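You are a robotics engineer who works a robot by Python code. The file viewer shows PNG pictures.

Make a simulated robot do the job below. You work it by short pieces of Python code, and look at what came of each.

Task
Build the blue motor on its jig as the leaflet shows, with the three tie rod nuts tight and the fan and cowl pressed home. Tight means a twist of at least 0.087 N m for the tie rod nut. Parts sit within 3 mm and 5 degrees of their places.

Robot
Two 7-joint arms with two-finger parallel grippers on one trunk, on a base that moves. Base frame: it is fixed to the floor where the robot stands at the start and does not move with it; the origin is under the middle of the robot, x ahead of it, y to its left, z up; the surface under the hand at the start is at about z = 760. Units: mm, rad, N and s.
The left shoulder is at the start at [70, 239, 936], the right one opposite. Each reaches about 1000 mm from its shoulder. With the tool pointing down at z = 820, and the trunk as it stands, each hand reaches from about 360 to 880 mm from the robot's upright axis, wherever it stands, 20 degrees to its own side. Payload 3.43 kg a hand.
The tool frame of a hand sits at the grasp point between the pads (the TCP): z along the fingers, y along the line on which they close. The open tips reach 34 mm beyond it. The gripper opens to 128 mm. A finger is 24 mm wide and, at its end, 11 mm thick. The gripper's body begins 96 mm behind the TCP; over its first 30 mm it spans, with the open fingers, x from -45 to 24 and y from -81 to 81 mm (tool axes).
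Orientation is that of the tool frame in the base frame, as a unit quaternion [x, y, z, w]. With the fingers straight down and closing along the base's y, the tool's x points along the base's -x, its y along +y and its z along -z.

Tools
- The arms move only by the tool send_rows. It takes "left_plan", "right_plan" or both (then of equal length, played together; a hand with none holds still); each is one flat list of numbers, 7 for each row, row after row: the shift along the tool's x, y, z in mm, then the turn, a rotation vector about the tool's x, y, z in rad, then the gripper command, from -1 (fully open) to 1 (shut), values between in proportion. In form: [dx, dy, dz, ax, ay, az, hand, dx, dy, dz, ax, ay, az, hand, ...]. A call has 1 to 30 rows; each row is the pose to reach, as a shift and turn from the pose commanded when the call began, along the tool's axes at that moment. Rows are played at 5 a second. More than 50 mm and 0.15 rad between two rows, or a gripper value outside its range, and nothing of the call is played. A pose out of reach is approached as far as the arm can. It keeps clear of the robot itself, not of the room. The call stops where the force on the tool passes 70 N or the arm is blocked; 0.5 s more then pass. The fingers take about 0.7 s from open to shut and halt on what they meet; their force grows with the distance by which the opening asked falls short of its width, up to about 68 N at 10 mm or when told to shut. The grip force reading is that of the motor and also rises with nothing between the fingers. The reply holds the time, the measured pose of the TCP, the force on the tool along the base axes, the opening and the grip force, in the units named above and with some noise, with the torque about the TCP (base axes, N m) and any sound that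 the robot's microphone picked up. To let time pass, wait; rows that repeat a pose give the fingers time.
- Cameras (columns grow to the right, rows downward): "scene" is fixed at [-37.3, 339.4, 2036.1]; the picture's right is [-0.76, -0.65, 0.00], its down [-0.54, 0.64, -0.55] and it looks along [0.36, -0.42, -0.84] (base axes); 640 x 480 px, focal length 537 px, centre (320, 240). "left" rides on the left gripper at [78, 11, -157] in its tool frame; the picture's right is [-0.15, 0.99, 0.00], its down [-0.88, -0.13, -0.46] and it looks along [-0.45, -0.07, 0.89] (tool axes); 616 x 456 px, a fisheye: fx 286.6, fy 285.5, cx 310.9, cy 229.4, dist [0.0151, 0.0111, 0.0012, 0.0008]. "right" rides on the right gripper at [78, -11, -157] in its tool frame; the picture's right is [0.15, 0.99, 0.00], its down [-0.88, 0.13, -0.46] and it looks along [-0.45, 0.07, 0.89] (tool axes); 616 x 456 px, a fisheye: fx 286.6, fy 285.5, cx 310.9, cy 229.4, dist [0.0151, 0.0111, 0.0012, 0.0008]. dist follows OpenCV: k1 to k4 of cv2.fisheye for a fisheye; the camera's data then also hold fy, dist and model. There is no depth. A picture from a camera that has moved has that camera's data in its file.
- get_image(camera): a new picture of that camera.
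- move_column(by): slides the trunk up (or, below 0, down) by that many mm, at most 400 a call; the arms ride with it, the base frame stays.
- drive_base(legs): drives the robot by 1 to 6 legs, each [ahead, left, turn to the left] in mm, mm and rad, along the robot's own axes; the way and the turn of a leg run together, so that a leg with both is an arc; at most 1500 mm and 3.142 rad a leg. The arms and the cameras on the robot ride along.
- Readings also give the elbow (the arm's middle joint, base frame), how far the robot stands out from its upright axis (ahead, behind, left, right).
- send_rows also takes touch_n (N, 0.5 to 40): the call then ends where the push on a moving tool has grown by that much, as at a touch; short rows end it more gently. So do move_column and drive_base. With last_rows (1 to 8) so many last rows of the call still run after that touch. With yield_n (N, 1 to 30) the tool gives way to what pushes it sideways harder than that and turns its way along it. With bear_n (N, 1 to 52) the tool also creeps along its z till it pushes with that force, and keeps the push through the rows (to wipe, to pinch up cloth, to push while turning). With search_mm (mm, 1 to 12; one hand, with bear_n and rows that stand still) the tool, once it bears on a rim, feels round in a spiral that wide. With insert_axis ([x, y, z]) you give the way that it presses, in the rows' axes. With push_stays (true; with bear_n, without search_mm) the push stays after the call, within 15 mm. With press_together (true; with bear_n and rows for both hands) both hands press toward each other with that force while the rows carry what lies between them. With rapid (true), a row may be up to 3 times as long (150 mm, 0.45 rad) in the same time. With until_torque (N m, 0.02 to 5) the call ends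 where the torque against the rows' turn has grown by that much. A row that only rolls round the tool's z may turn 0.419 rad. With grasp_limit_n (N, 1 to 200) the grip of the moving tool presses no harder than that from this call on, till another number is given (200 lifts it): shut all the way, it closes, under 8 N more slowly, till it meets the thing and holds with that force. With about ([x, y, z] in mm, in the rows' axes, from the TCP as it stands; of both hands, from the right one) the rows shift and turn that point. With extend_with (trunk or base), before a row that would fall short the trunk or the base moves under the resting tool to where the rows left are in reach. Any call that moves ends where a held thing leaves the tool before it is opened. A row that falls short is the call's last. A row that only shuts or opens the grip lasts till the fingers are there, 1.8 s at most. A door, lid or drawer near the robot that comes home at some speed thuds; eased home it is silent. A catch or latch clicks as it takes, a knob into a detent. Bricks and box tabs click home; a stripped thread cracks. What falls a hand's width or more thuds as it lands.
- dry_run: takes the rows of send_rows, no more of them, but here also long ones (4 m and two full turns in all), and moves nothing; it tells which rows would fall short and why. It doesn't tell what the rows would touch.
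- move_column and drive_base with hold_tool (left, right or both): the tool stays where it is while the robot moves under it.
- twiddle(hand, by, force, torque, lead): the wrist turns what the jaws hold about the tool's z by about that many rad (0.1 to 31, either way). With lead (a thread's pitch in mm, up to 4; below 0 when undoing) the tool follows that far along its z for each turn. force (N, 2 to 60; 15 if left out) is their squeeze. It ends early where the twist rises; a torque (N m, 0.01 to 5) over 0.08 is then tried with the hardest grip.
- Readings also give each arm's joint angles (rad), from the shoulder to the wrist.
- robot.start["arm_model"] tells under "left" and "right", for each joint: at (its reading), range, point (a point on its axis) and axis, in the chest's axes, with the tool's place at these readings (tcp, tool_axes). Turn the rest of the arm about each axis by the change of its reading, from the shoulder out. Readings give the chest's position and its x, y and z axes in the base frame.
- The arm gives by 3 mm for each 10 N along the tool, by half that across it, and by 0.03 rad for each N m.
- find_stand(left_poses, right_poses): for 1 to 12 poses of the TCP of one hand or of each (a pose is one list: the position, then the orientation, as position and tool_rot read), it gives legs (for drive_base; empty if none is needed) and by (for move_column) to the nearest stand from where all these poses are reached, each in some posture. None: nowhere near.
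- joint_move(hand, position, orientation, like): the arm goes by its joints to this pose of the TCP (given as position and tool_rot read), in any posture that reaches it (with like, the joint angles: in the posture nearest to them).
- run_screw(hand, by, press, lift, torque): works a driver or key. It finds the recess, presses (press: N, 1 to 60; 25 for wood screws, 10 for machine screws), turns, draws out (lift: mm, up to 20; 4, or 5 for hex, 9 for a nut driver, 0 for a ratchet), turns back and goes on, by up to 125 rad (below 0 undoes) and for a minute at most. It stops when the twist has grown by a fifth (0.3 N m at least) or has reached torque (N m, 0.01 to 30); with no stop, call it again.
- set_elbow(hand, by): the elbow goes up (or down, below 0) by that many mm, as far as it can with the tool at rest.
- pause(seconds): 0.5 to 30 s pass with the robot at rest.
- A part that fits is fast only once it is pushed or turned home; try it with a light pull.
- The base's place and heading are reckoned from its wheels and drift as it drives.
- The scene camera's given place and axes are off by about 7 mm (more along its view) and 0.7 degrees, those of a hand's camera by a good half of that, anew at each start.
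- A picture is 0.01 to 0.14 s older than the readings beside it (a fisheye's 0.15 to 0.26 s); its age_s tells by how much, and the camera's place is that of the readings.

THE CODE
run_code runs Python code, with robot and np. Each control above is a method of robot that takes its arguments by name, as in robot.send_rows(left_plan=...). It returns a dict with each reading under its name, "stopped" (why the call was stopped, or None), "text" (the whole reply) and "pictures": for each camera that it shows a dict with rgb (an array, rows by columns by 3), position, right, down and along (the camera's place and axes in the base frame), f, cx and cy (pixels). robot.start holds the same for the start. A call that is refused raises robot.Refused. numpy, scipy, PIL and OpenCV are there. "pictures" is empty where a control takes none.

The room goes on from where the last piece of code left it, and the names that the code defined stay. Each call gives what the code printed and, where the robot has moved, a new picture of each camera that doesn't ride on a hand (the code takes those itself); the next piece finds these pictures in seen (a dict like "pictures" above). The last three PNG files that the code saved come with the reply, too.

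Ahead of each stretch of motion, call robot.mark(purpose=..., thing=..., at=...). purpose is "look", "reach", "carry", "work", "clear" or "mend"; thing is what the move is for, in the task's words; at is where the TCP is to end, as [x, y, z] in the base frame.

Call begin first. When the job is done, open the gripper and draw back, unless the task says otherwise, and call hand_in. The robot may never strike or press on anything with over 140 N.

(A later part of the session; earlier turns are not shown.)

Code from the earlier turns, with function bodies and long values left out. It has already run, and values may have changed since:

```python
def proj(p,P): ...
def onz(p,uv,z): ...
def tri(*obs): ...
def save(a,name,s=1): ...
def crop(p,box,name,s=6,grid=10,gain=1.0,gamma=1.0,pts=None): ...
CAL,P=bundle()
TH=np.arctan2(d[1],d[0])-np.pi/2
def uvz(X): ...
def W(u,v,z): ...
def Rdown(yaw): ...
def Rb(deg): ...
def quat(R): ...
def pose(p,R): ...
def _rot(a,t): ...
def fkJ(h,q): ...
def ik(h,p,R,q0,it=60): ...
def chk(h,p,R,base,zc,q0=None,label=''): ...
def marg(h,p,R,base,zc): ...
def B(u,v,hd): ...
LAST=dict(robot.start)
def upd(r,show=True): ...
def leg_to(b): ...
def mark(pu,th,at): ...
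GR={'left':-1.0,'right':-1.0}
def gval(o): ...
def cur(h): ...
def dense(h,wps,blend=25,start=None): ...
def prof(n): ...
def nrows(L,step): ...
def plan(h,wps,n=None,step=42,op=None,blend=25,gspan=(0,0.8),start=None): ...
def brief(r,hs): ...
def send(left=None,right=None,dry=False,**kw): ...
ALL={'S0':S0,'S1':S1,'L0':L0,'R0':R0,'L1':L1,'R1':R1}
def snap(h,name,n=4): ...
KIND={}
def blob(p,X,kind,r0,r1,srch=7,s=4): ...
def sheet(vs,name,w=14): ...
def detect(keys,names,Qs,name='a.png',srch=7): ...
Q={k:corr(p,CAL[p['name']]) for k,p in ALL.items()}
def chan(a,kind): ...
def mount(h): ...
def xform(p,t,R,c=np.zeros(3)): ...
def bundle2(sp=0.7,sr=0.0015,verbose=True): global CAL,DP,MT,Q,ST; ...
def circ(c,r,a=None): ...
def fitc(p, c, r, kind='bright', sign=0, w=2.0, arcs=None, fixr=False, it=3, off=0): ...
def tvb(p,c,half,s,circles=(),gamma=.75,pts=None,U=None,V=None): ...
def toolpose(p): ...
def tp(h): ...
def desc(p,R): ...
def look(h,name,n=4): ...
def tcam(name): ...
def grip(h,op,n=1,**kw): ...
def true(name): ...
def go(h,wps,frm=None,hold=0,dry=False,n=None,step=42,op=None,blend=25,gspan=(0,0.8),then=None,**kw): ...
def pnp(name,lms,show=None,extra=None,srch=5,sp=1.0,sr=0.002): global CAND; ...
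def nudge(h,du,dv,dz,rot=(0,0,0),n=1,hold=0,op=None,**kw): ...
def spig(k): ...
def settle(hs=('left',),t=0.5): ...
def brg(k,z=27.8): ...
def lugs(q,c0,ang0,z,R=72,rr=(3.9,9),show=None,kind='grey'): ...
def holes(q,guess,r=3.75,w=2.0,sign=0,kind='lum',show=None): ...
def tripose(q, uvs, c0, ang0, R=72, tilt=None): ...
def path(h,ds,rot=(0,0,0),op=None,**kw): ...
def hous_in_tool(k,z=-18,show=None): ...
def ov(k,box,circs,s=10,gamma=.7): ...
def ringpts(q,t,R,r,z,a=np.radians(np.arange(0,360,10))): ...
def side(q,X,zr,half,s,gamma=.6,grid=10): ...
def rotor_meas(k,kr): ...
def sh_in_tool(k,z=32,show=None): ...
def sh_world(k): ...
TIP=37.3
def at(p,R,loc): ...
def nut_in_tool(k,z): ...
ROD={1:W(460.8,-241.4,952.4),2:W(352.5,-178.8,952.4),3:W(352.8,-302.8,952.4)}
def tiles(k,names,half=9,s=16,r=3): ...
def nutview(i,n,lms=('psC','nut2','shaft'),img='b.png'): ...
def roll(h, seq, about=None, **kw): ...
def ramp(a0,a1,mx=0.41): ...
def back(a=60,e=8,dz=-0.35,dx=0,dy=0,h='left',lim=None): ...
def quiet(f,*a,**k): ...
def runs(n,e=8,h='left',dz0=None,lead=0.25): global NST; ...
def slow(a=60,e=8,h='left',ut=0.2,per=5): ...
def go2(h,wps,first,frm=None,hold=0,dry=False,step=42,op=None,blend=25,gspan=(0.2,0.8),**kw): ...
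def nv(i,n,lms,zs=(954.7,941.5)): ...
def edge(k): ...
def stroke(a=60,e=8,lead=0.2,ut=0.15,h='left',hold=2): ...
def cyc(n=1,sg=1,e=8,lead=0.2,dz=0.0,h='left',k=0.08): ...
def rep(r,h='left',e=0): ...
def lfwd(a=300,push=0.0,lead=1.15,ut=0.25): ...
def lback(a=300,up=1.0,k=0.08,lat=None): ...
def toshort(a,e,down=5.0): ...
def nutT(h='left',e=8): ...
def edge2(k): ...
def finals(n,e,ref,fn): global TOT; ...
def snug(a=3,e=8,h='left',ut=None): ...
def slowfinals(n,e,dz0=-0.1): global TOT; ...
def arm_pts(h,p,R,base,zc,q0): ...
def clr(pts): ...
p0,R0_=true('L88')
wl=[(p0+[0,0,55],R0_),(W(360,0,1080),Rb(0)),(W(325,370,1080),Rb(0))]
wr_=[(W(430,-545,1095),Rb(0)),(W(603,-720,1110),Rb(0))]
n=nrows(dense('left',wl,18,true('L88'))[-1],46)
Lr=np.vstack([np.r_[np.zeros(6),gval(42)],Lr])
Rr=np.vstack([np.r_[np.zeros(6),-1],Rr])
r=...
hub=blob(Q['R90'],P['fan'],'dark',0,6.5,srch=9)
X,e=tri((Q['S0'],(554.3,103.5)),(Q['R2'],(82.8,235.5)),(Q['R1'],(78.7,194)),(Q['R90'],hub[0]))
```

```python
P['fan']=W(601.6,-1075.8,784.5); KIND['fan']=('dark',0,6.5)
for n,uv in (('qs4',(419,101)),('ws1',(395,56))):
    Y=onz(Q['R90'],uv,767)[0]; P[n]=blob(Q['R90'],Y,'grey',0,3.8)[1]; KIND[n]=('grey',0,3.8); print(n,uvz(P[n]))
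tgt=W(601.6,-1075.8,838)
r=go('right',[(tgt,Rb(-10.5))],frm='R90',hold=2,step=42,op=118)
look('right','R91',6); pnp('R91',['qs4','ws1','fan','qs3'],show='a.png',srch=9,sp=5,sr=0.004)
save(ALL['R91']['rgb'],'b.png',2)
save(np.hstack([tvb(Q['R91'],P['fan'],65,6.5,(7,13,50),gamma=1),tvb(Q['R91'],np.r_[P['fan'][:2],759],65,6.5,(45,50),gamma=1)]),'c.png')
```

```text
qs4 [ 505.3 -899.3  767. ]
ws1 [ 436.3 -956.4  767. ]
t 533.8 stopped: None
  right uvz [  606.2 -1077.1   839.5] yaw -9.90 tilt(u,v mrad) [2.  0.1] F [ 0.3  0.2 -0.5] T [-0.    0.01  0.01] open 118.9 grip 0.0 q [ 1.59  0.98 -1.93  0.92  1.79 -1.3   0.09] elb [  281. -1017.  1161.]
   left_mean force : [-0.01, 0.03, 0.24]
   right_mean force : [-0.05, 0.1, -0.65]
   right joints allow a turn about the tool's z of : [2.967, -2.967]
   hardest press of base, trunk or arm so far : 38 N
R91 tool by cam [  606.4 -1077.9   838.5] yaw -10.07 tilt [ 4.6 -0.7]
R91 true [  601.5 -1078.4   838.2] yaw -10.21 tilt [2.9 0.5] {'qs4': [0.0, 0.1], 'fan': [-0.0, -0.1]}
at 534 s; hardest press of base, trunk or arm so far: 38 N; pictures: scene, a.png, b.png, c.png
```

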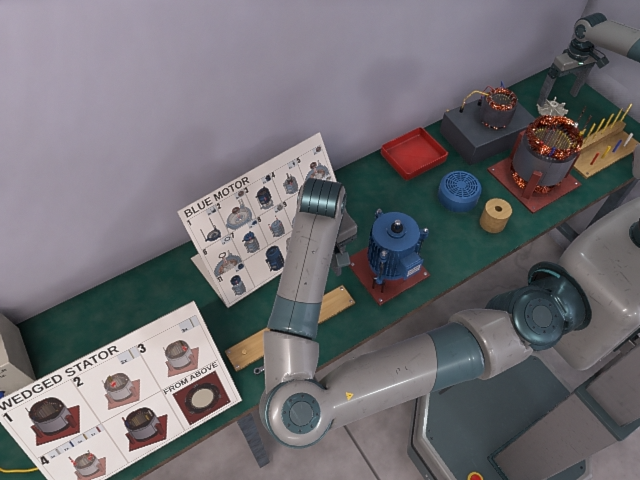

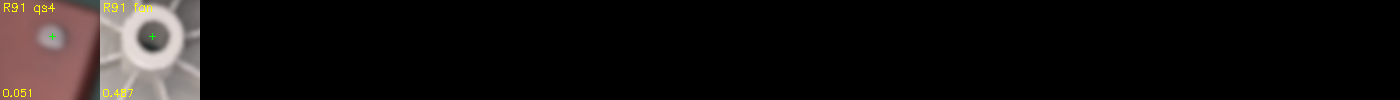

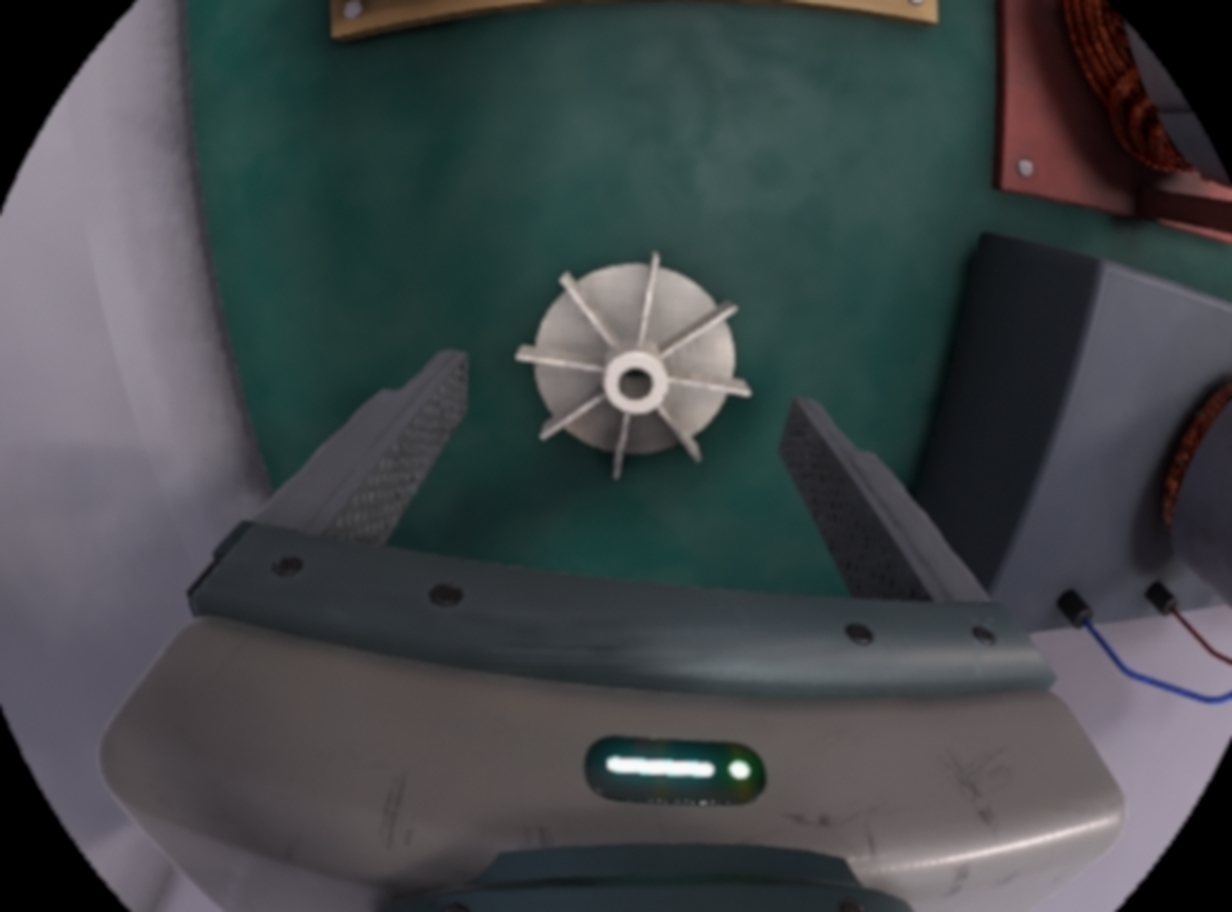

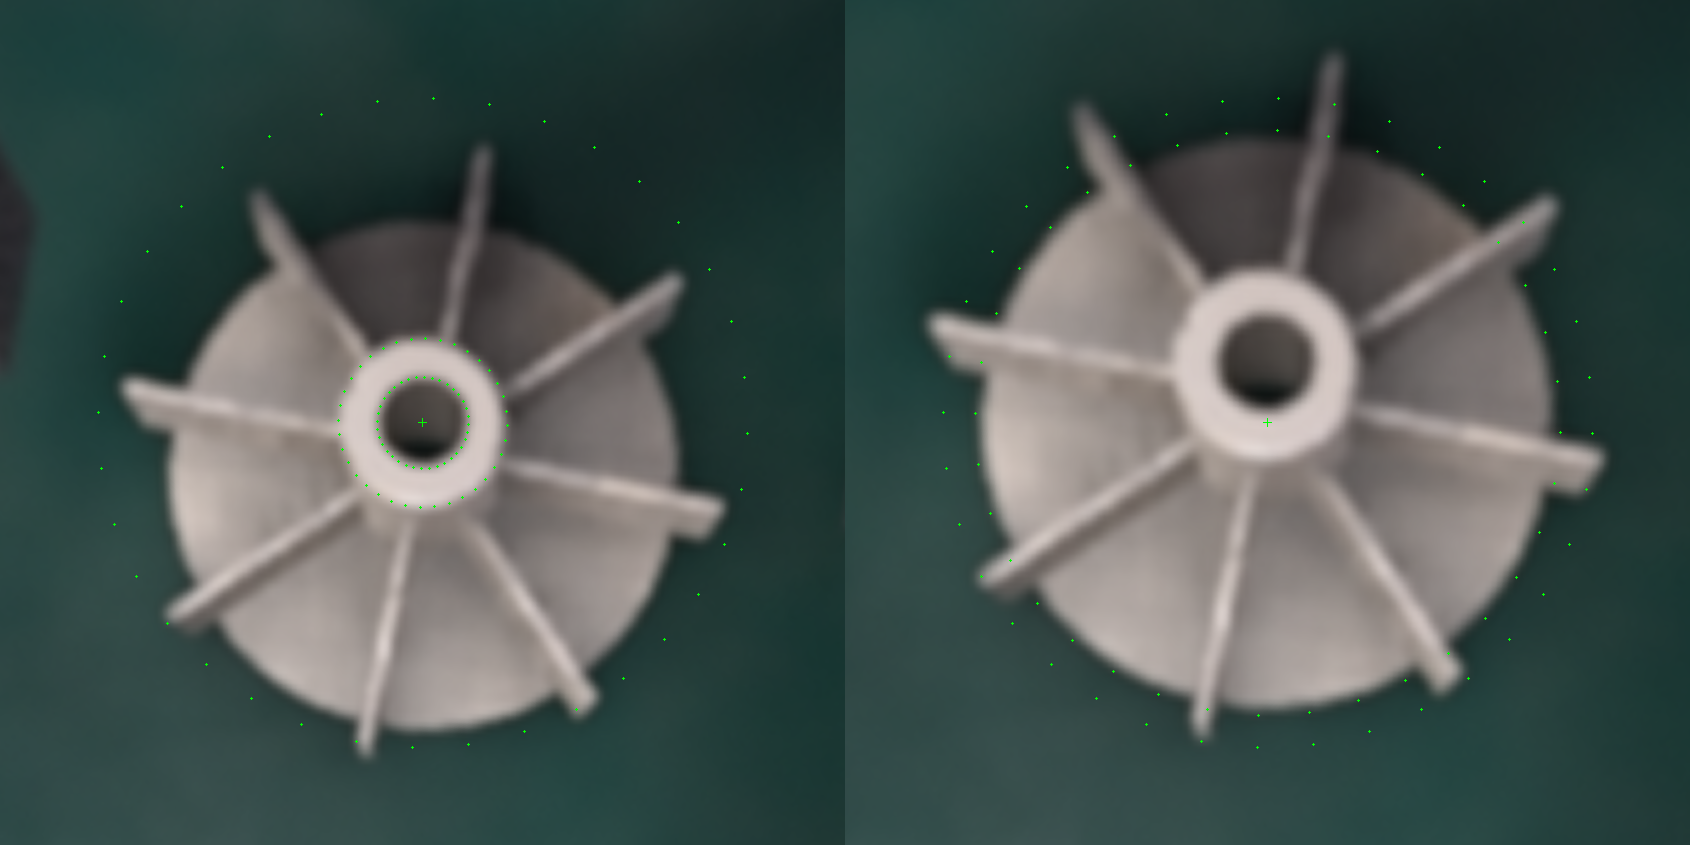

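```python
q=tcam('R91'); print([onz(q,uv,TIP)[0].round(1) for uv in ((233.5,177),(234,203),(395.5,200),(390,225))])
c,rr,e,E=fitc(Q['R91'],P['fan'],7,'lum',1,w=2); print(uvz(c),rr,e)
c2,rr,e,E=fitc(Q['R91'],np.r_[c[:2],759],44,'lum',-1,w=2.5); print(uvz(c2),rr,e)
tgt=at(np.r_[c[:2],760],Rb(-11.5),[0,0,TIP])
r=go('right',[(tgt,Rb(-11.5))],frm='R91',hold=1,step=16,then=0,grasp_limit_n=55)
settle(('right',))
look('right','R92',6); pnp('R92',['qs4'],show='a.png',srch=9,sp=5,sr=0.002)
save(ALL['R92']['rgb'],'b.png',2)
```

```text
[array([  9.2, -60.4,  37.3]), array([-11.2, -59.2,  37.3]), array([ 8.4, 60.5, 37.3]), array([-12.7,  61.6,  37.3])]
[  601.9 -1075.9   784.5] 6.541341018297384 0.09578060638215602
[  601.7 -1075.8   759. ] 43.81780250567503 0.12413571324667316
t 536.0 stopped: None
  right uvz [  607.4 -1073.9   799.2] yaw -11.20 tilt(u,v mrad) [-4.1  1.8] F [-0.3  1.   0.6] T [ 0.   -0.01  0.03] open 98.7 grip 53.0 q [ 1.5   0.95 -1.91  0.87  1.8  -1.24  0.1 ] elb [  289. -1008.  1137.]
   left_mean force : [0.0, 0.44, 0.05]
   right_mean force : [-0.44, 0.0, -0.08]
   right joints allow a turn about the tool's z of : [2.967, -2.967]
   hardest press of base, trunk or arm so far : 38 N
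t 536.5 stopped: None
  right uvz [  607.3 -1074.3   799.2] yaw -11.20 tilt(u,v mrad) [-4.1  1.8] F [-1.1 -0.2  1. ] T [ 0.   -0.04  0.02] open 98.7 grip 52.6 q [ 1.5   0.95 -1.91  0.87  1.8  -1.24  0.1 ] elb [  289. -1008.  1137.]
   left_mean force : [0.32, 0.0, -0.23]
   right_mean force : [0.3, 0.22, 0.52]
   hardest press of base, trunk or arm so far : 38 N
R92 tool by cam [  605.5 -1073.8   798.2] yaw -11.33 tilt [-2.3  2.2]
R92 true [  603.  -1075.7   797.2] yaw -11.27 tilt [-3.   2.2] {'qs4': [-0.0, -0.0]}
at 537 s; hardest press of base, trunk or arm so far: 38 N; pictures: scene, a.png, b.png
```

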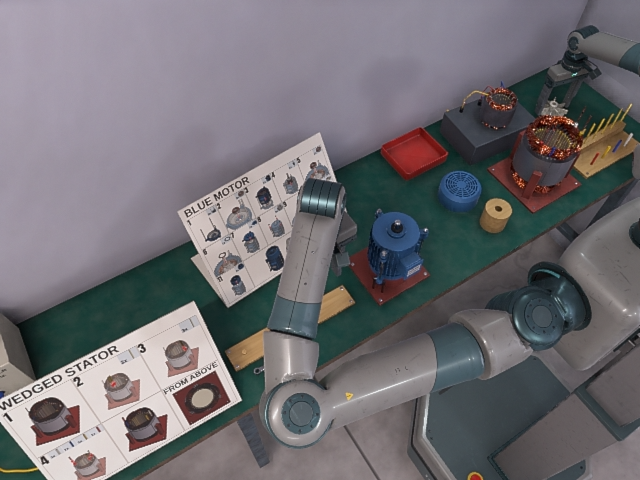

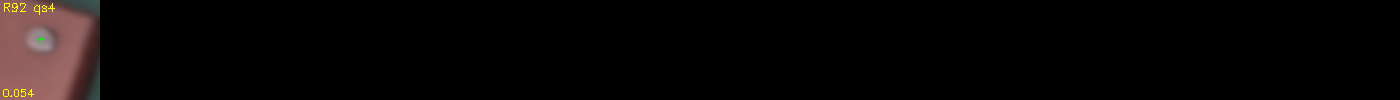

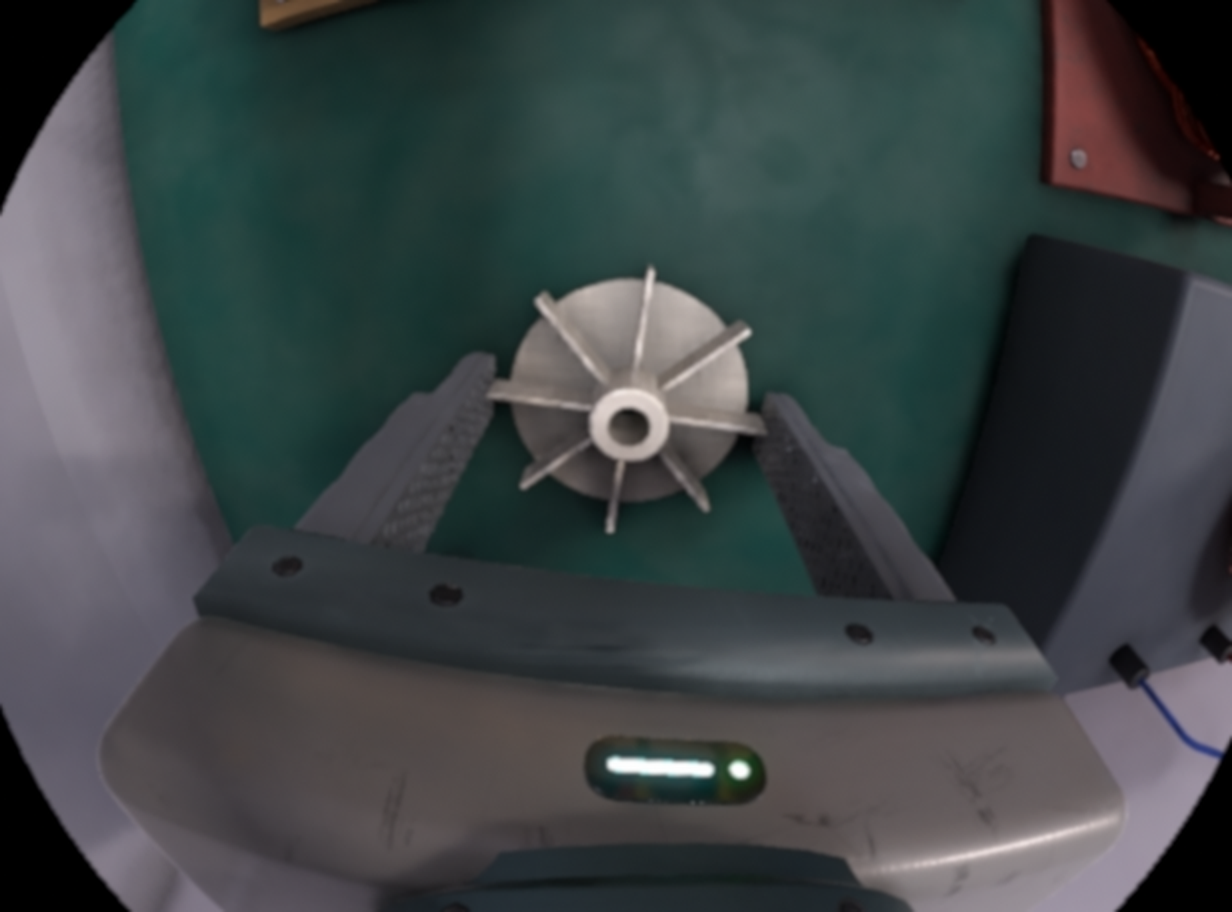

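```python
def fan_in_tool(k):
    q=tcam(k); c,r1,e1,E=fitc(q,[0,0,13.2],6.6,'lum',1,w=2.5); c2,r2,e2,E=fitc(q,[0,0,38.7],43.8,'grey',1,w=2.5)
    print(k,'hub',c.round(2),round(r1,2),round(e1,2),'disc',c2.round(2),round(r2,2),round(e2,2)); return c,c2
fc,fd=fan_in_tool('R92')
p0,R0_=true('R92')
FB=np.r_[(fc[:2]+fd[:2])/2,40.7]
SH=W(389.5,-240.9,985.3)
tgt=at(SH+[0,0,12],Rb(-11.3),FB)
wps=[(p0+[0,0,170],R0_),(W(590,-980,1075),Rb(-11.3)),(W(555,-680,1085),Rb(-11.3)),(tgt+W(10,-25,38),Rb(-11.3)),(tgt,Rb(-11.3))]
go('right',wps,frm='R92',hold=1,step=49,blend=28,dry=True)
print(nrows(dense('right',wps,28,true('R92'))[-1],49))
```

```text
R92 hub [-1.02 -0.29 13.2 ] 6.73 0.01 disc [-0.66 -0.01 38.7 ] 45.26 0.13
every row is in reach
25
at 537 s; hardest press of base, trunk or arm so far: 38 N; pictures: scene
```

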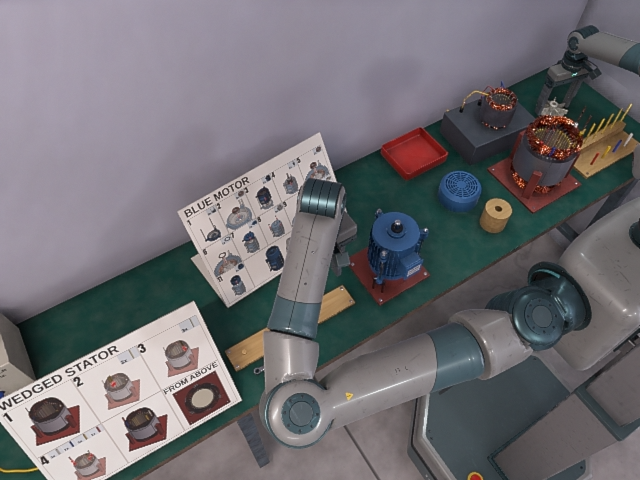

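```python
mark('carry','fan',tgt-[0,0,36])
r=go('right',wps,frm='R92',hold=2,step=49,blend=28)
look('right','R93',8); LMR=['psB','psD','bs1','bs2','peg','cowl','qs1','wr']; pnp('R93',LMR,show='a.png',srch=7,sp=4,sr=0.004)
fc,fd=fan_in_tool('R93'); t,R=true('R93'); print('fan bottom',uvz(t+R@FB))
look('left','L93',6); LML=['psA','psB','bs1','bs2','bs3','bs4','peg','wr','qs1']; pnp('L93',LML,srch=8,sp=4,sr=0.004)
RT=np.array([ROD[1],ROD[2],ROD[3]])
crop(ALL['R93'],(200,80,430,310),'b.png',s=4.5,gamma=.8,grid=20,pts=np.vstack([proj(Q['R93'],RT),proj(Q['R93'],circ(W(389.3,-240.6,947.7),58.3,np.radians(np.arange(0,360,5))))]))
save(np.hstack([crop(ALL[k],(60,200,180,320),None,s=7,gamma=.8) for k in ('L90','L93')]),'c.png')
```

```text
t 542.5 stopped: None
  right uvz [ 393.8 -236.3 1037.1] yaw -11.42 tilt(u,v mrad) [ 0.1 -2. ] F [ 0.6  0.8 -0.2] T [-0.01 -0.01  0.  ] open 98.7 grip 52.7 q [ 2.   -0.18 -1.74  1.56  2.   -1.35  1.86] elb [ 391. -573. 1338.]
   left_mean force : [0.06, 0.39, -0.14]
   right_mean force : [0.36, 0.11, -0.19]
   right joints allow a turn about the tool's z of : [1.396, -4.887]
   hardest press of base, trunk or arm so far : 38 N
R93 tool by cam [ 393.7 -236.3 1036.7] yaw -11.37 tilt [ 3.5 -2.2]
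R93 true [ 391.5 -237.5 1037.2] yaw -11.40 tilt [ 0.8 -2.3] {'psB': [0.2, 0.1], 'psD': [-0.2, -0.1], 'bs1': [-0.0, -0.1], 'bs2': [0.0, 0.1], 'peg': [-0.2, -0.1], 'cowl': [0.0, -0.1], 'qs1': [-0.0, 0.1], 'wr': [0.1, 0.1]}
R93 hub [-1.08 -0.27 13.2 ] 6.74 0.01 disc [-0.87 -0.07 38.7 ] 44.97 0.13
fan bottom [ 392.3 -237.9  996.5]
L93 tool by cam [ 326.8   18.4 1079.4] yaw 0.12 tilt [ 2.3 -5.6]
L93 true [ 324.5   15.8 1079.8] yaw 0.03 tilt [ 4.4 -4.5] {'psA': [-0.0, 0.7], 'psB': [0.2, -0.4], 'bs1': [-0.2, 0.1], 'bs2': [-0.0, -0.2], 'bs3': [-0.0, 0.3], 'bs4': [0.2, 0.1], 'peg': [-0.0, -0.5], 'wr': [-0.3, -0.1], 'qs1': [0.1, 0.1]}
at 543 s; hardest press of base, trunk or arm so far: 38 N; pictures: scene, a.png, b.png, c.png
```

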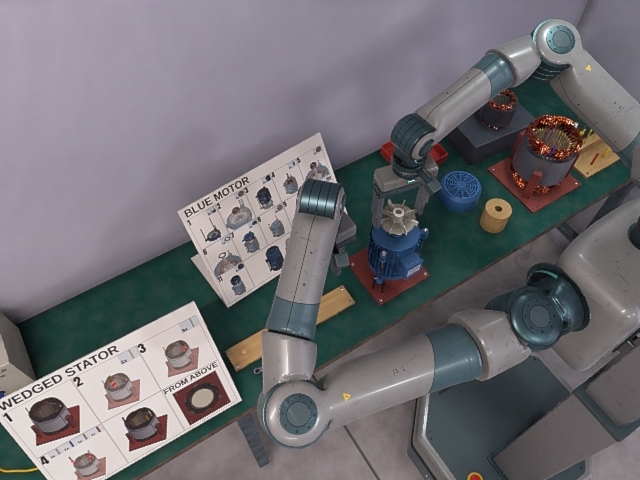

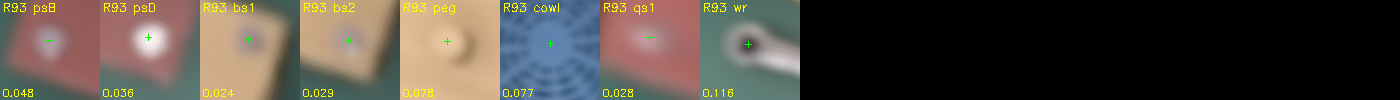

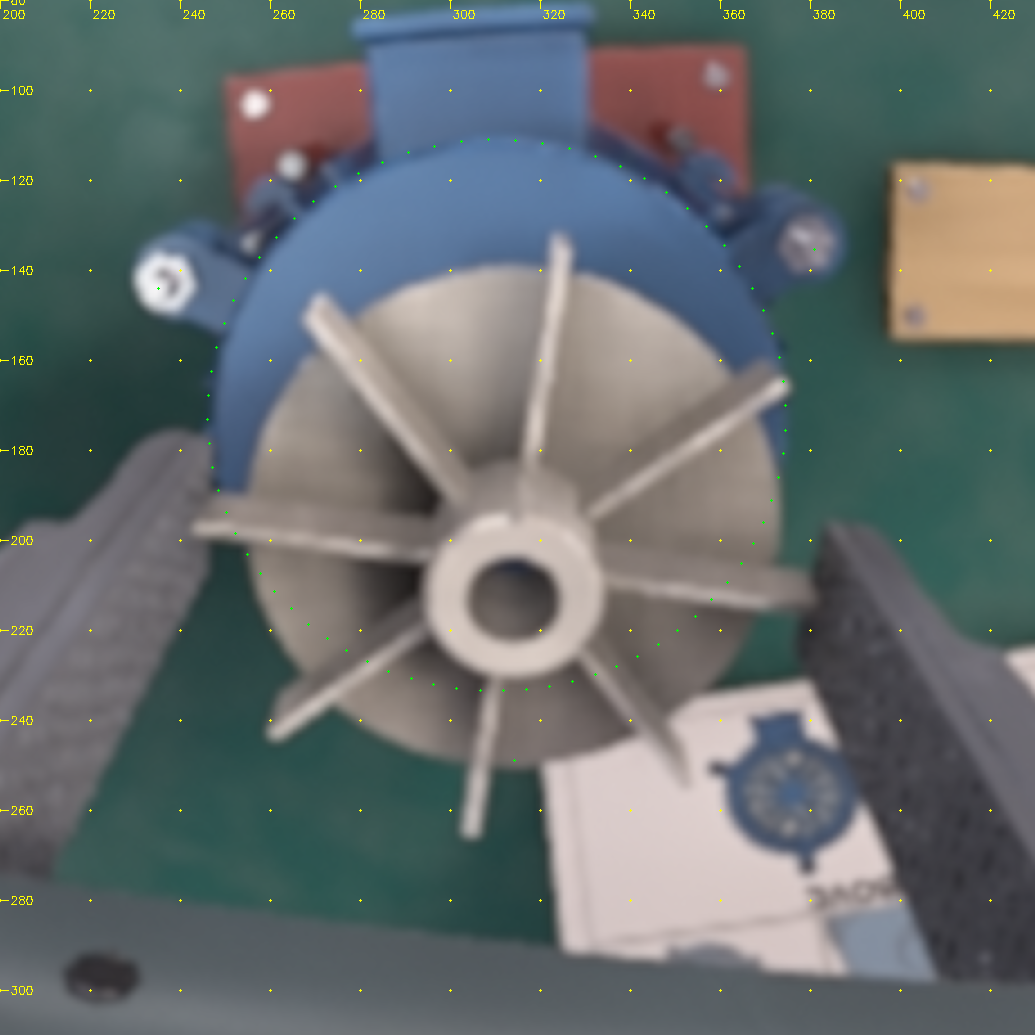

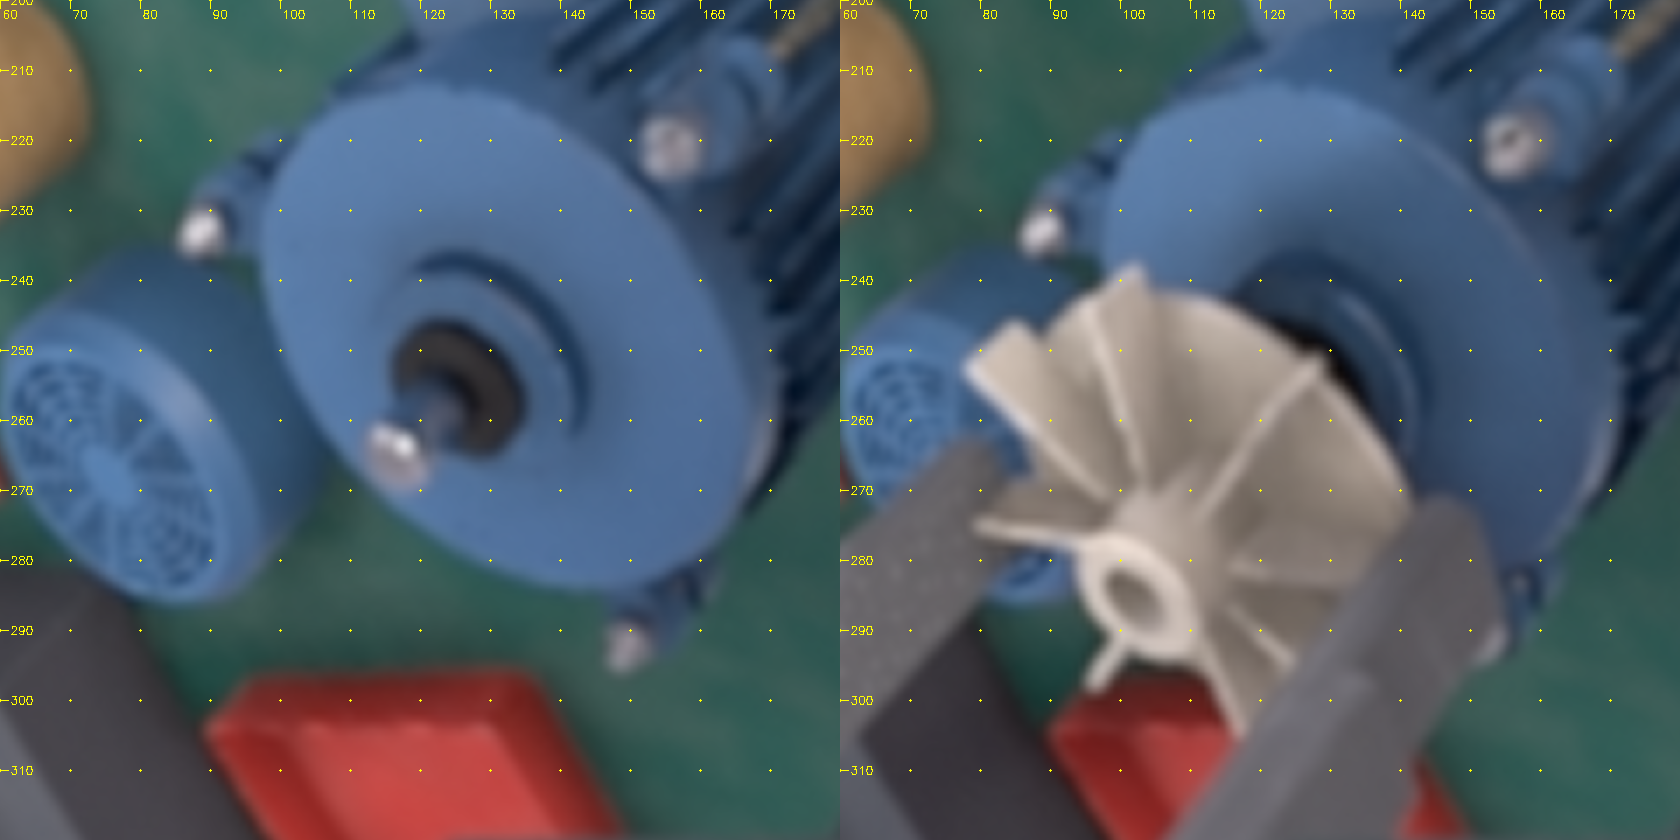

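```python
FB=np.array([-0.95,-0.15,40.7])
tgt=at(SH+[0,0,2.5],Rb(-11.3),FB)
r=go('right',[(tgt,Rb(-11.3))],frm='R93',hold=2,step=10)
def fanview(i):
    k='R%d'%i; quiet(look,'right',k,8); pnp(k,LMR,srch=7,sp=4,sr=0.004); fan_in_tool(k); t,R=true(k); print('fan bottom',uvz(t+R@FB))
    c,rr,e,E=fitc(Q[k],W(389.3,-240.6,947.7),58.3,'lum',0,w=2,arcs=[(-75,-25),(25,75)],off=TH+np.pi,fixr=True); print('shield',uvz(c),round(e,2))
    quiet(look,'left','L%d'%i,6)
    save(np.hstack([crop(ALL[k],(215,100,415,290),None,s=4,gamma=.8,grid=20,pts=proj(Q[k],RT)),crop(ALL['L%d'%i],(70,205,180,313.6),None,s=7,gamma=.8)]),'b.png')
    return uvz(t+R@FB)
fb=fanview(94)
```

```text
t 543.4 stopped: None
  right uvz [ 391.6 -239.3 1027.6] yaw -11.42 tilt(u,v mrad) [ 2.1 -1.9] F [-0.  -0.2 -1.3] T [-0.03 -0.02  0.02] open 98.7 grip 53.1 q [ 1.99 -0.18 -1.75  1.58  1.99 -1.33  1.88] elb [ 392. -574. 1332.]
   left_mean force : [0.2, -0.03, -0.12]
   right_mean force : [0.16, -0.17, -0.55]
   right joints allow a turn about the tool's z of : [1.396, -4.887]
   hardest press of base, trunk or arm so far : 38 N
R94 true [ 391.2 -241.1 1029.3] yaw -11.41 tilt [ 0.7 -3.5] {'psB': [0.1, 0.0], 'psD': [-0.1, -0.0], 'bs1': [0.1, -0.0], 'bs2': [0.1, -0.1], 'peg': [-0.2, 0.2], 'cowl': [0.1, -0.0], 'qs1': [-0.0, -0.0], 'wr': [0.0, -0.0]}
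R94 hub [-1.07 -0.27 13.2 ] 6.74 0.0 disc [-0.82 -0.14 38.7 ] 44.95 0.14
fan bottom [ 392.1 -241.5  988.6]
shield [ 390.1 -239.4  947.7] 0.46
at 543 s; hardest press of base, trunk or arm so far: 38 N; pictures: scene, b.png
```

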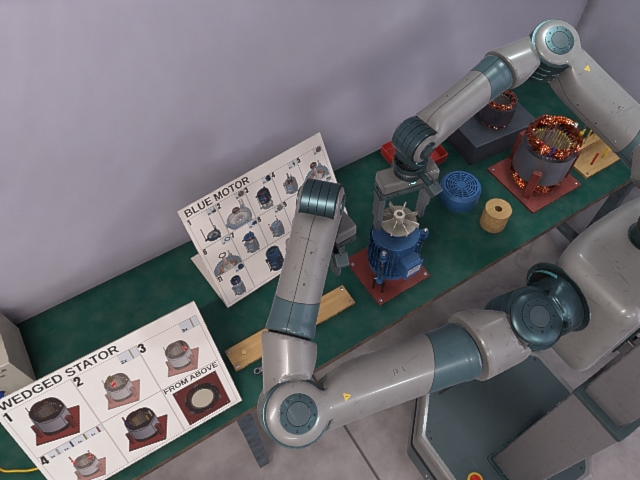

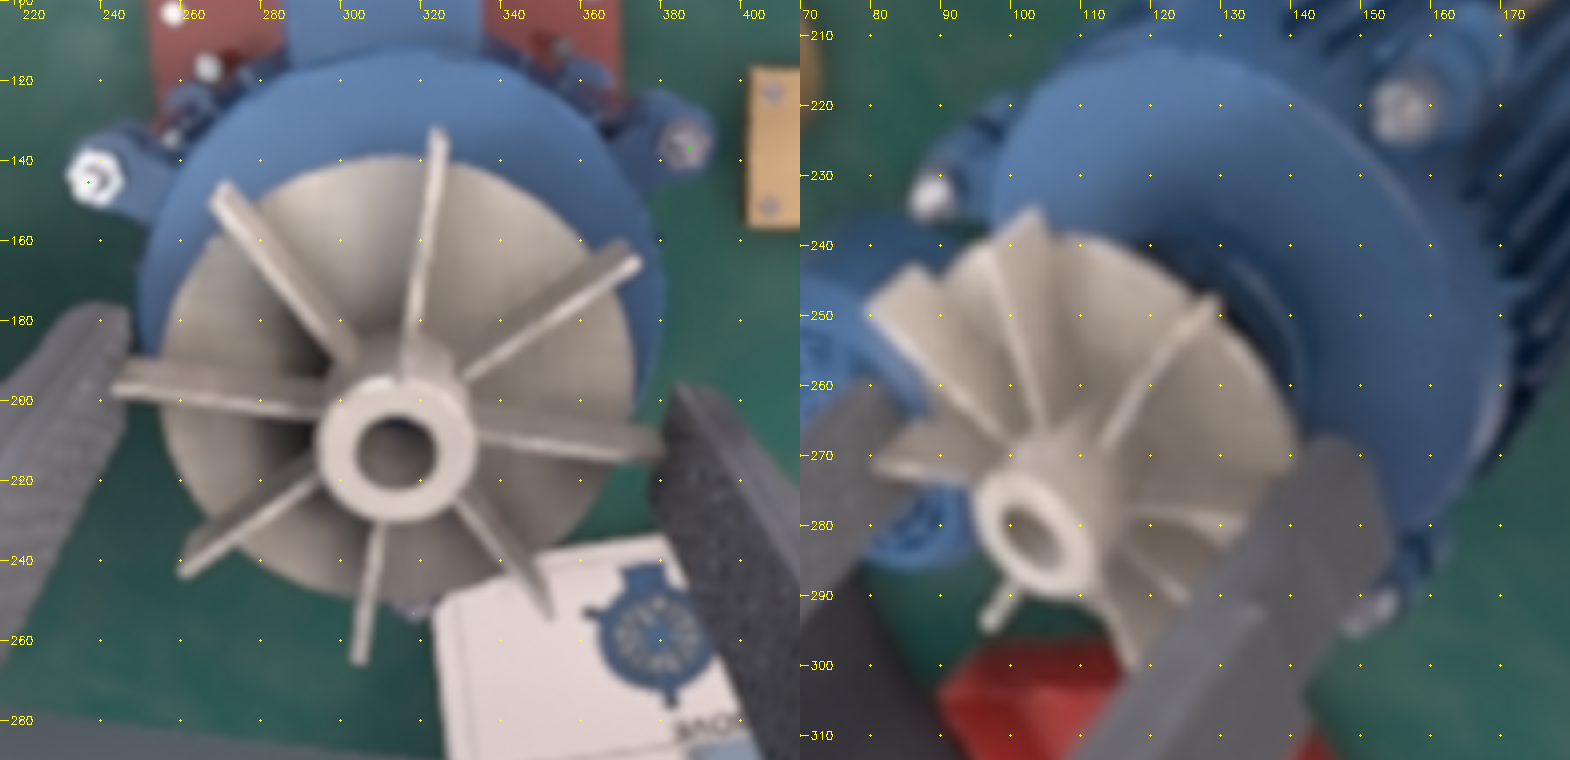

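```python
P['N2']=np.r_[ROD[2][:2],947.6];P['N3']=np.r_[ROD[3][:2],947.6];KIND['N2']=KIND['N3']=('bright',0,5.4)
for k in ('L83','L84','L87','L88'):
    print(k,[uvz(blob(Q[k],P[n],*KIND[n],srch=4)[1]) for n in ('N2','N3')])
for k in ('R93','R94'):
    print(k,[uvz(blob(Q[k],P[n],*KIND[n],srch=4)[1]) for n in ('N2','N3')])
    pnp(k,LMR+['N2','N3'],srch=7,sp=4,sr=0.004); t,R=true(k); print('  fan bottom',uvz(t+R@FB),'hub',uvz(t+R@fc))
for k,z in (('L93',1024),('L94',1015.5)):
    quiet(pnp,k,LML,srch=8,sp=4,sr=0.004)
    Y=blob(Q[k],W(391,-240,z),'dark',0,6.5,srch=5)[1]; c,rr,e,E=fitc(Q[k],Y,6.7,'lum',1,w=2); print(k,'hub',uvz(c),rr,e)
    print('  nuts',[uvz(blob(Q[k],np.r_[P[n][:2],951],'bright',0,4.5,srch=4)[1]) for n in ('N2','N3')])
c,rr,e,E=fitc(Q['L90'],SH,6.7,'grey',1,w=2.5); print('shaft in L90',uvz(c),rr,e)
c,rr,e,E=fitc(Q['L90'],np.r_[SH[:2],959.5],15,'lum',1,w=2.5); print('seal in L90',uvz(c),rr,e)
print('  nuts',[uvz(blob(Q['L90'],np.r_[P[n][:2],951],'bright',0,4.5,srch=4)[1]) for n in ('N2','N3')])
```

```text
L83 [array([ 352. , -178.2,  947.6]), array([ 352.9, -304. ,  947.6])]
L84 [array([ 352.4, -177.7,  947.6]), array([ 353.4, -303.6,  947.6])]
L87 [array([ 352.7, -175.5,  947.6]), array([ 353.7, -303.8,  947.6])]
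L88 [array([ 352.8, -175.4,  947.6]), array([ 354.1, -303.7,  947.6])]
R93 [array([ 353.5, -177.2,  947.6]), array([ 353.8, -304.2,  947.6])]
R93 true [ 391.  -237.3 1036.7] yaw -11.40 tilt [ 2.7 -2.6] {'psB': [0.2, 0.1], 'psD': [-0.4, -0.1], 'bs1': [0.0, -0.1], 'bs2': [0.1, 0.1], 'peg': [-0.1, -0.0], 'cowl': [-0.0, -0.0], 'qs1': [-0.2, 0.2], 'wr': [0.3, 0.1], 'N2': [-1.6, 0.0], 'N3': [0.9, -0.2]}
  fan bottom [ 392.  -237.7  996.1] hub [ 392.1 -237.8 1023.6]
R94 [array([ 353.5, -176.5,  947.6]), array([ 353.9, -303.9,  947.6])]
R94 true [ 390.6 -240.9 1028.9] yaw -11.42 tilt [ 2.7 -3.7] {'psB': [0.1, 0.0], 'psD': [-0.2, -0.0], 'bs1': [0.1, 0.0], 'bs2': [0.1, -0.1], 'peg': [-0.1, 0.3], 'cowl': [0.0, 0.1], 'qs1': [-0.2, 0.0], 'wr': [0.3, -0.0], 'N2': [-2.3, 0.0], 'N3': [0.7, -0.2]}
  fan bottom [ 391.7 -241.4  988.2] hub [ 391.7 -241.4 1015.7]
L93 hub [ 392.1 -239.  1024. ] 6.402819730067398 0.10077730265379481
  nuts [array([ 353.9, -179.7,  951. ]), array([ 352.2, -302.8,  951. ])]
L94 hub [ 392.5 -243.9 1015.5] 6.644104658247487 0.18842369602631637
  nuts [array([ 351.1, -177.9,  951. ]), array([ 351.9, -302.4,  951. ])]
shaft in L90 [ 389.6 -239.2  985.3] 7.585788300125768 0.24170420488168354
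seal in L90 [ 389.8 -240.1  959.5] 14.650260784163299 0.12904813037645457
  nuts [array([ 354. , -180.5,  951. ]), array([ 352.9, -302.6,  951. ])]
at 543 s; hardest press of base, trunk or arm so far: 38 N; pictures: none, as the robot has not moved
```

```python
du,dv=-2.3,0.6
r=path('right',[(du,dv,z) for z in (-0.3,-1.5,-3,-4.5,-6.5,-9,-12,-15,-18,-21,-23,-25,-26,-26,-26)],touch_n=6)
fb=fanview(95)
```

```text
t 546.6 stopped: stopped in row 13 (right hand): the force on the tool changed by as much as was asked; the commanded pose now lies on the row's line, as far along as the tool got
  right uvz [ 391.1 -240.5 1006.2] yaw -11.31 tilt(u,v mrad) [-1.6 -6.1] F [-0.5  0.  -0.8] T [-0.08  0.1   0.  ] open 98.7 grip 53.2 q [ 1.96 -0.18 -1.77  1.6   1.96 -1.31  1.89] elb [ 399. -571. 1320.]
   right joints allow a turn about the tool's z of : [1.222, -4.887]
   heard : snap
   hardest press of base, trunk or arm so far : 38 N
   stopped in row 13 (right hand) : the force on the tool changed by as much as was asked; the commanded pose now lies on the row's line, as far along as the tool got
R95 true [ 388.7 -240.3 1006.5] yaw -11.42 tilt [-2.5 -6.1] {'psB': [0.2, 0.0], 'psD': [-0.1, 0.1], 'bs1': [0.1, 0.3], 'bs2': [-0.1, -0.0], 'peg': [-0.1, -0.4], 'cowl': [-0.0, -0.0], 'qs1': [-0.0, -0.1], 'wr': [0.0, 0.0]}
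R95 hub [-1.01 -0.3  13.2 ] 6.77 0.02 disc [-0.75 -0.07 38.7 ] 44.99 0.13
fan bottom [ 389.5 -240.9  965.8]
shield [ 389.8 -239.9  947.7] 0.4
at 547 s; hardest press of base, trunk or arm so far: 38 N; pictures: scene, b.png
```

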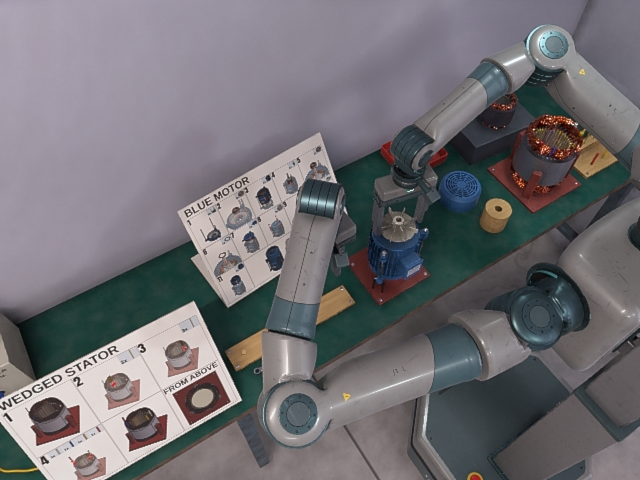

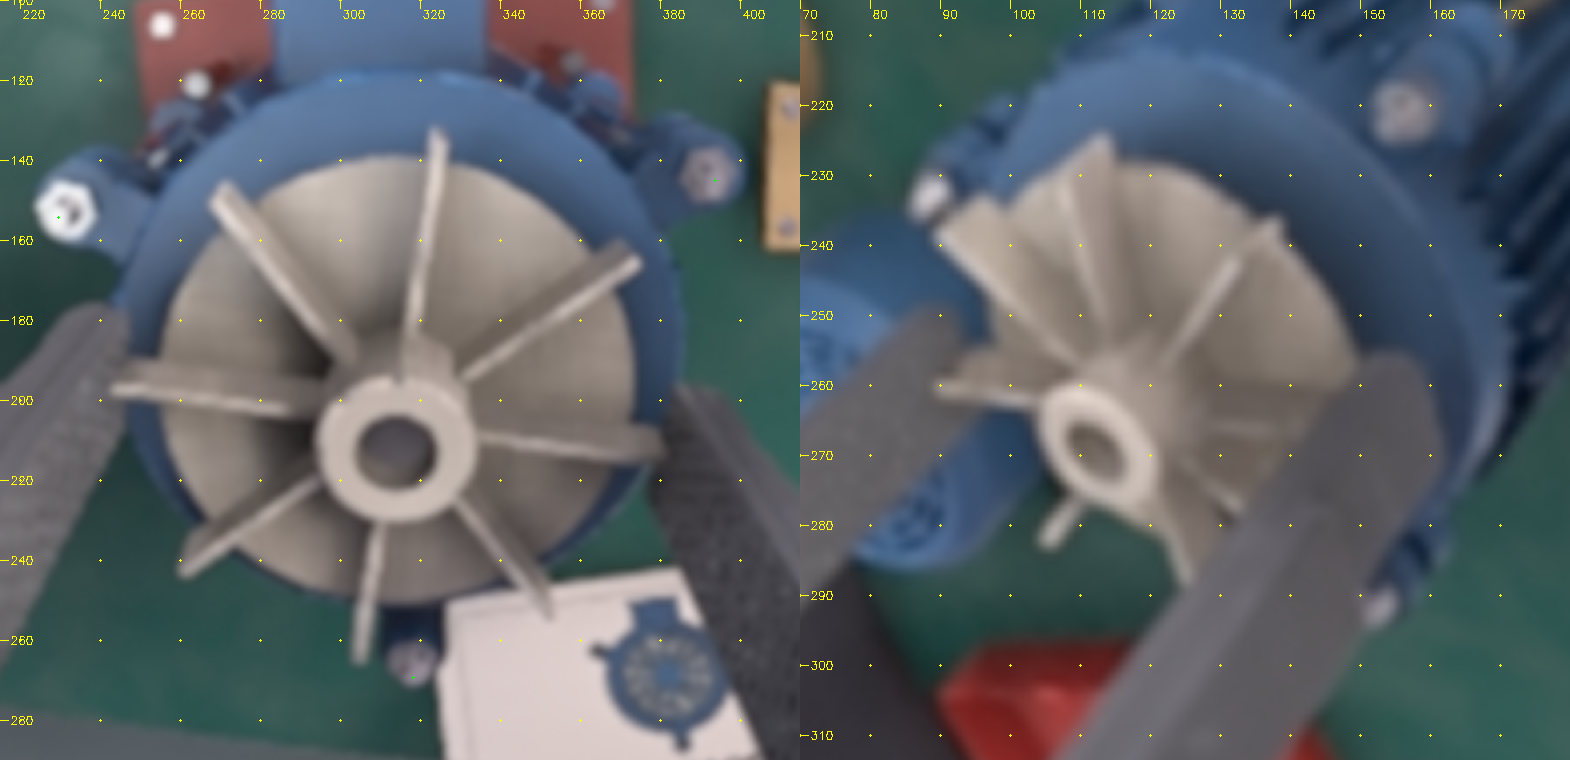

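```python
mark('work','fan',cur('right')[0]-[0,0,3])
r=send(right=np.array([[0,0,0,0,0,0,1.0]]*8),bear_n=35)
print(r['text'])
fb=fanview(96)
```

```text
t 548.3 stopped: None
  right uvz [ 390.8 -240.6 1005.9] yaw -11.42 tilt(u,v mrad) [ 2.1 -1.9] F [-1.4 -1.3 34.9] T [-0.19  0.19  0.03] open 98.7 grip 52.7 q [ 1.96 -0.18 -1.77  1.59  1.95 -1.31  1.89] elb [ 400. -568. 1319.]
   left_mean force : [-0.03, 0.06, 0.0]
   right_mean force : [0.09, 0.65, 25.72]
   right joints allow a turn about the tool's z of : [1.222, -4.887]
   hardest press of base, trunk or arm so far : 38 N
time_s: 548.3
left_position: [313.8, -84.6, 1081.1]
left_tool_rot: [0.157, 0.988, -0.003, 0.001]
left_wrist_force: [-0.7, 0.6, 0.0]
left_mean force: [-0.03, 0.06, 0.0]
left_ft_torque: [-0.03, -0.01, -0.02]
left_opening: 60.3
left_grip_force: 0.1
left_joint angles: [1.915, 1.457, -1.468, 2.204, 1.876, -1.897, 0.796]
left_elbow: [144.6, 182.7, 1198.3]
right_position: [296.6, -350.2, 1005.9]
right_tool_rot: [0.255, 0.967, -0.001, 0.001]
right_wrist_force: [-1.7, -0.8, 34.9]
right_mean force: [0.09, 0.65, 25.72]
right_ft_torque: [-0.12, 0.24, 0.03]
right_opening: 98.7
right_grip_force: 52.7
right_joint angles: [1.955, -0.183, -1.77, 1.592, 1.953, -1.311, 1.89]
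right_elbow: [203.9, -664.3, 1319.1]
right joints allow a turn about the tool's z of: [1.222, -4.887]
trunk travel left (down, up): [-648.0, 292.0]
robot x, y, heading: [-193.9, -404.3, -0.311]
stands out: [540.0, 299.0, 738.0, 307.0]
chest position: [-194.1, -400.7, 1167.7]
chest axes: [[0.9524, -0.3049, -0.0008], [0.3049, 0.9524, -0.0016], [0.0013, 0.0013, 1.0]]
hardest press of base, trunk or arm so far: 38 N
R96 true [ 388.6 -240.5 1006.1] yaw -11.45 tilt [ 1.1 -0.4] {'psB': [0.1, 0.1], 'psD': [-0.1, 0.0], 'bs1': [-0.0, 0.1], 'bs2': [0.1, -0.1], 'peg': [-0.2, -0.1], 'cowl': [-0.0, -0.1], 'qs1': [-0.0, 0.1], 'wr': [0.0, 0.0]}
R96 hub [-1.2  -0.13 13.2 ] 6.8 0.1 disc [-0.79 -0.15 38.7 ] 45.03 0.13
fan bottom [ 389.5 -240.9  965.4]
shield [ 390.1 -240.   947.7] 0.45
at 548 s; hardest press of base, trunk or arm so far: 38 N; pictures: scene, b.png
```

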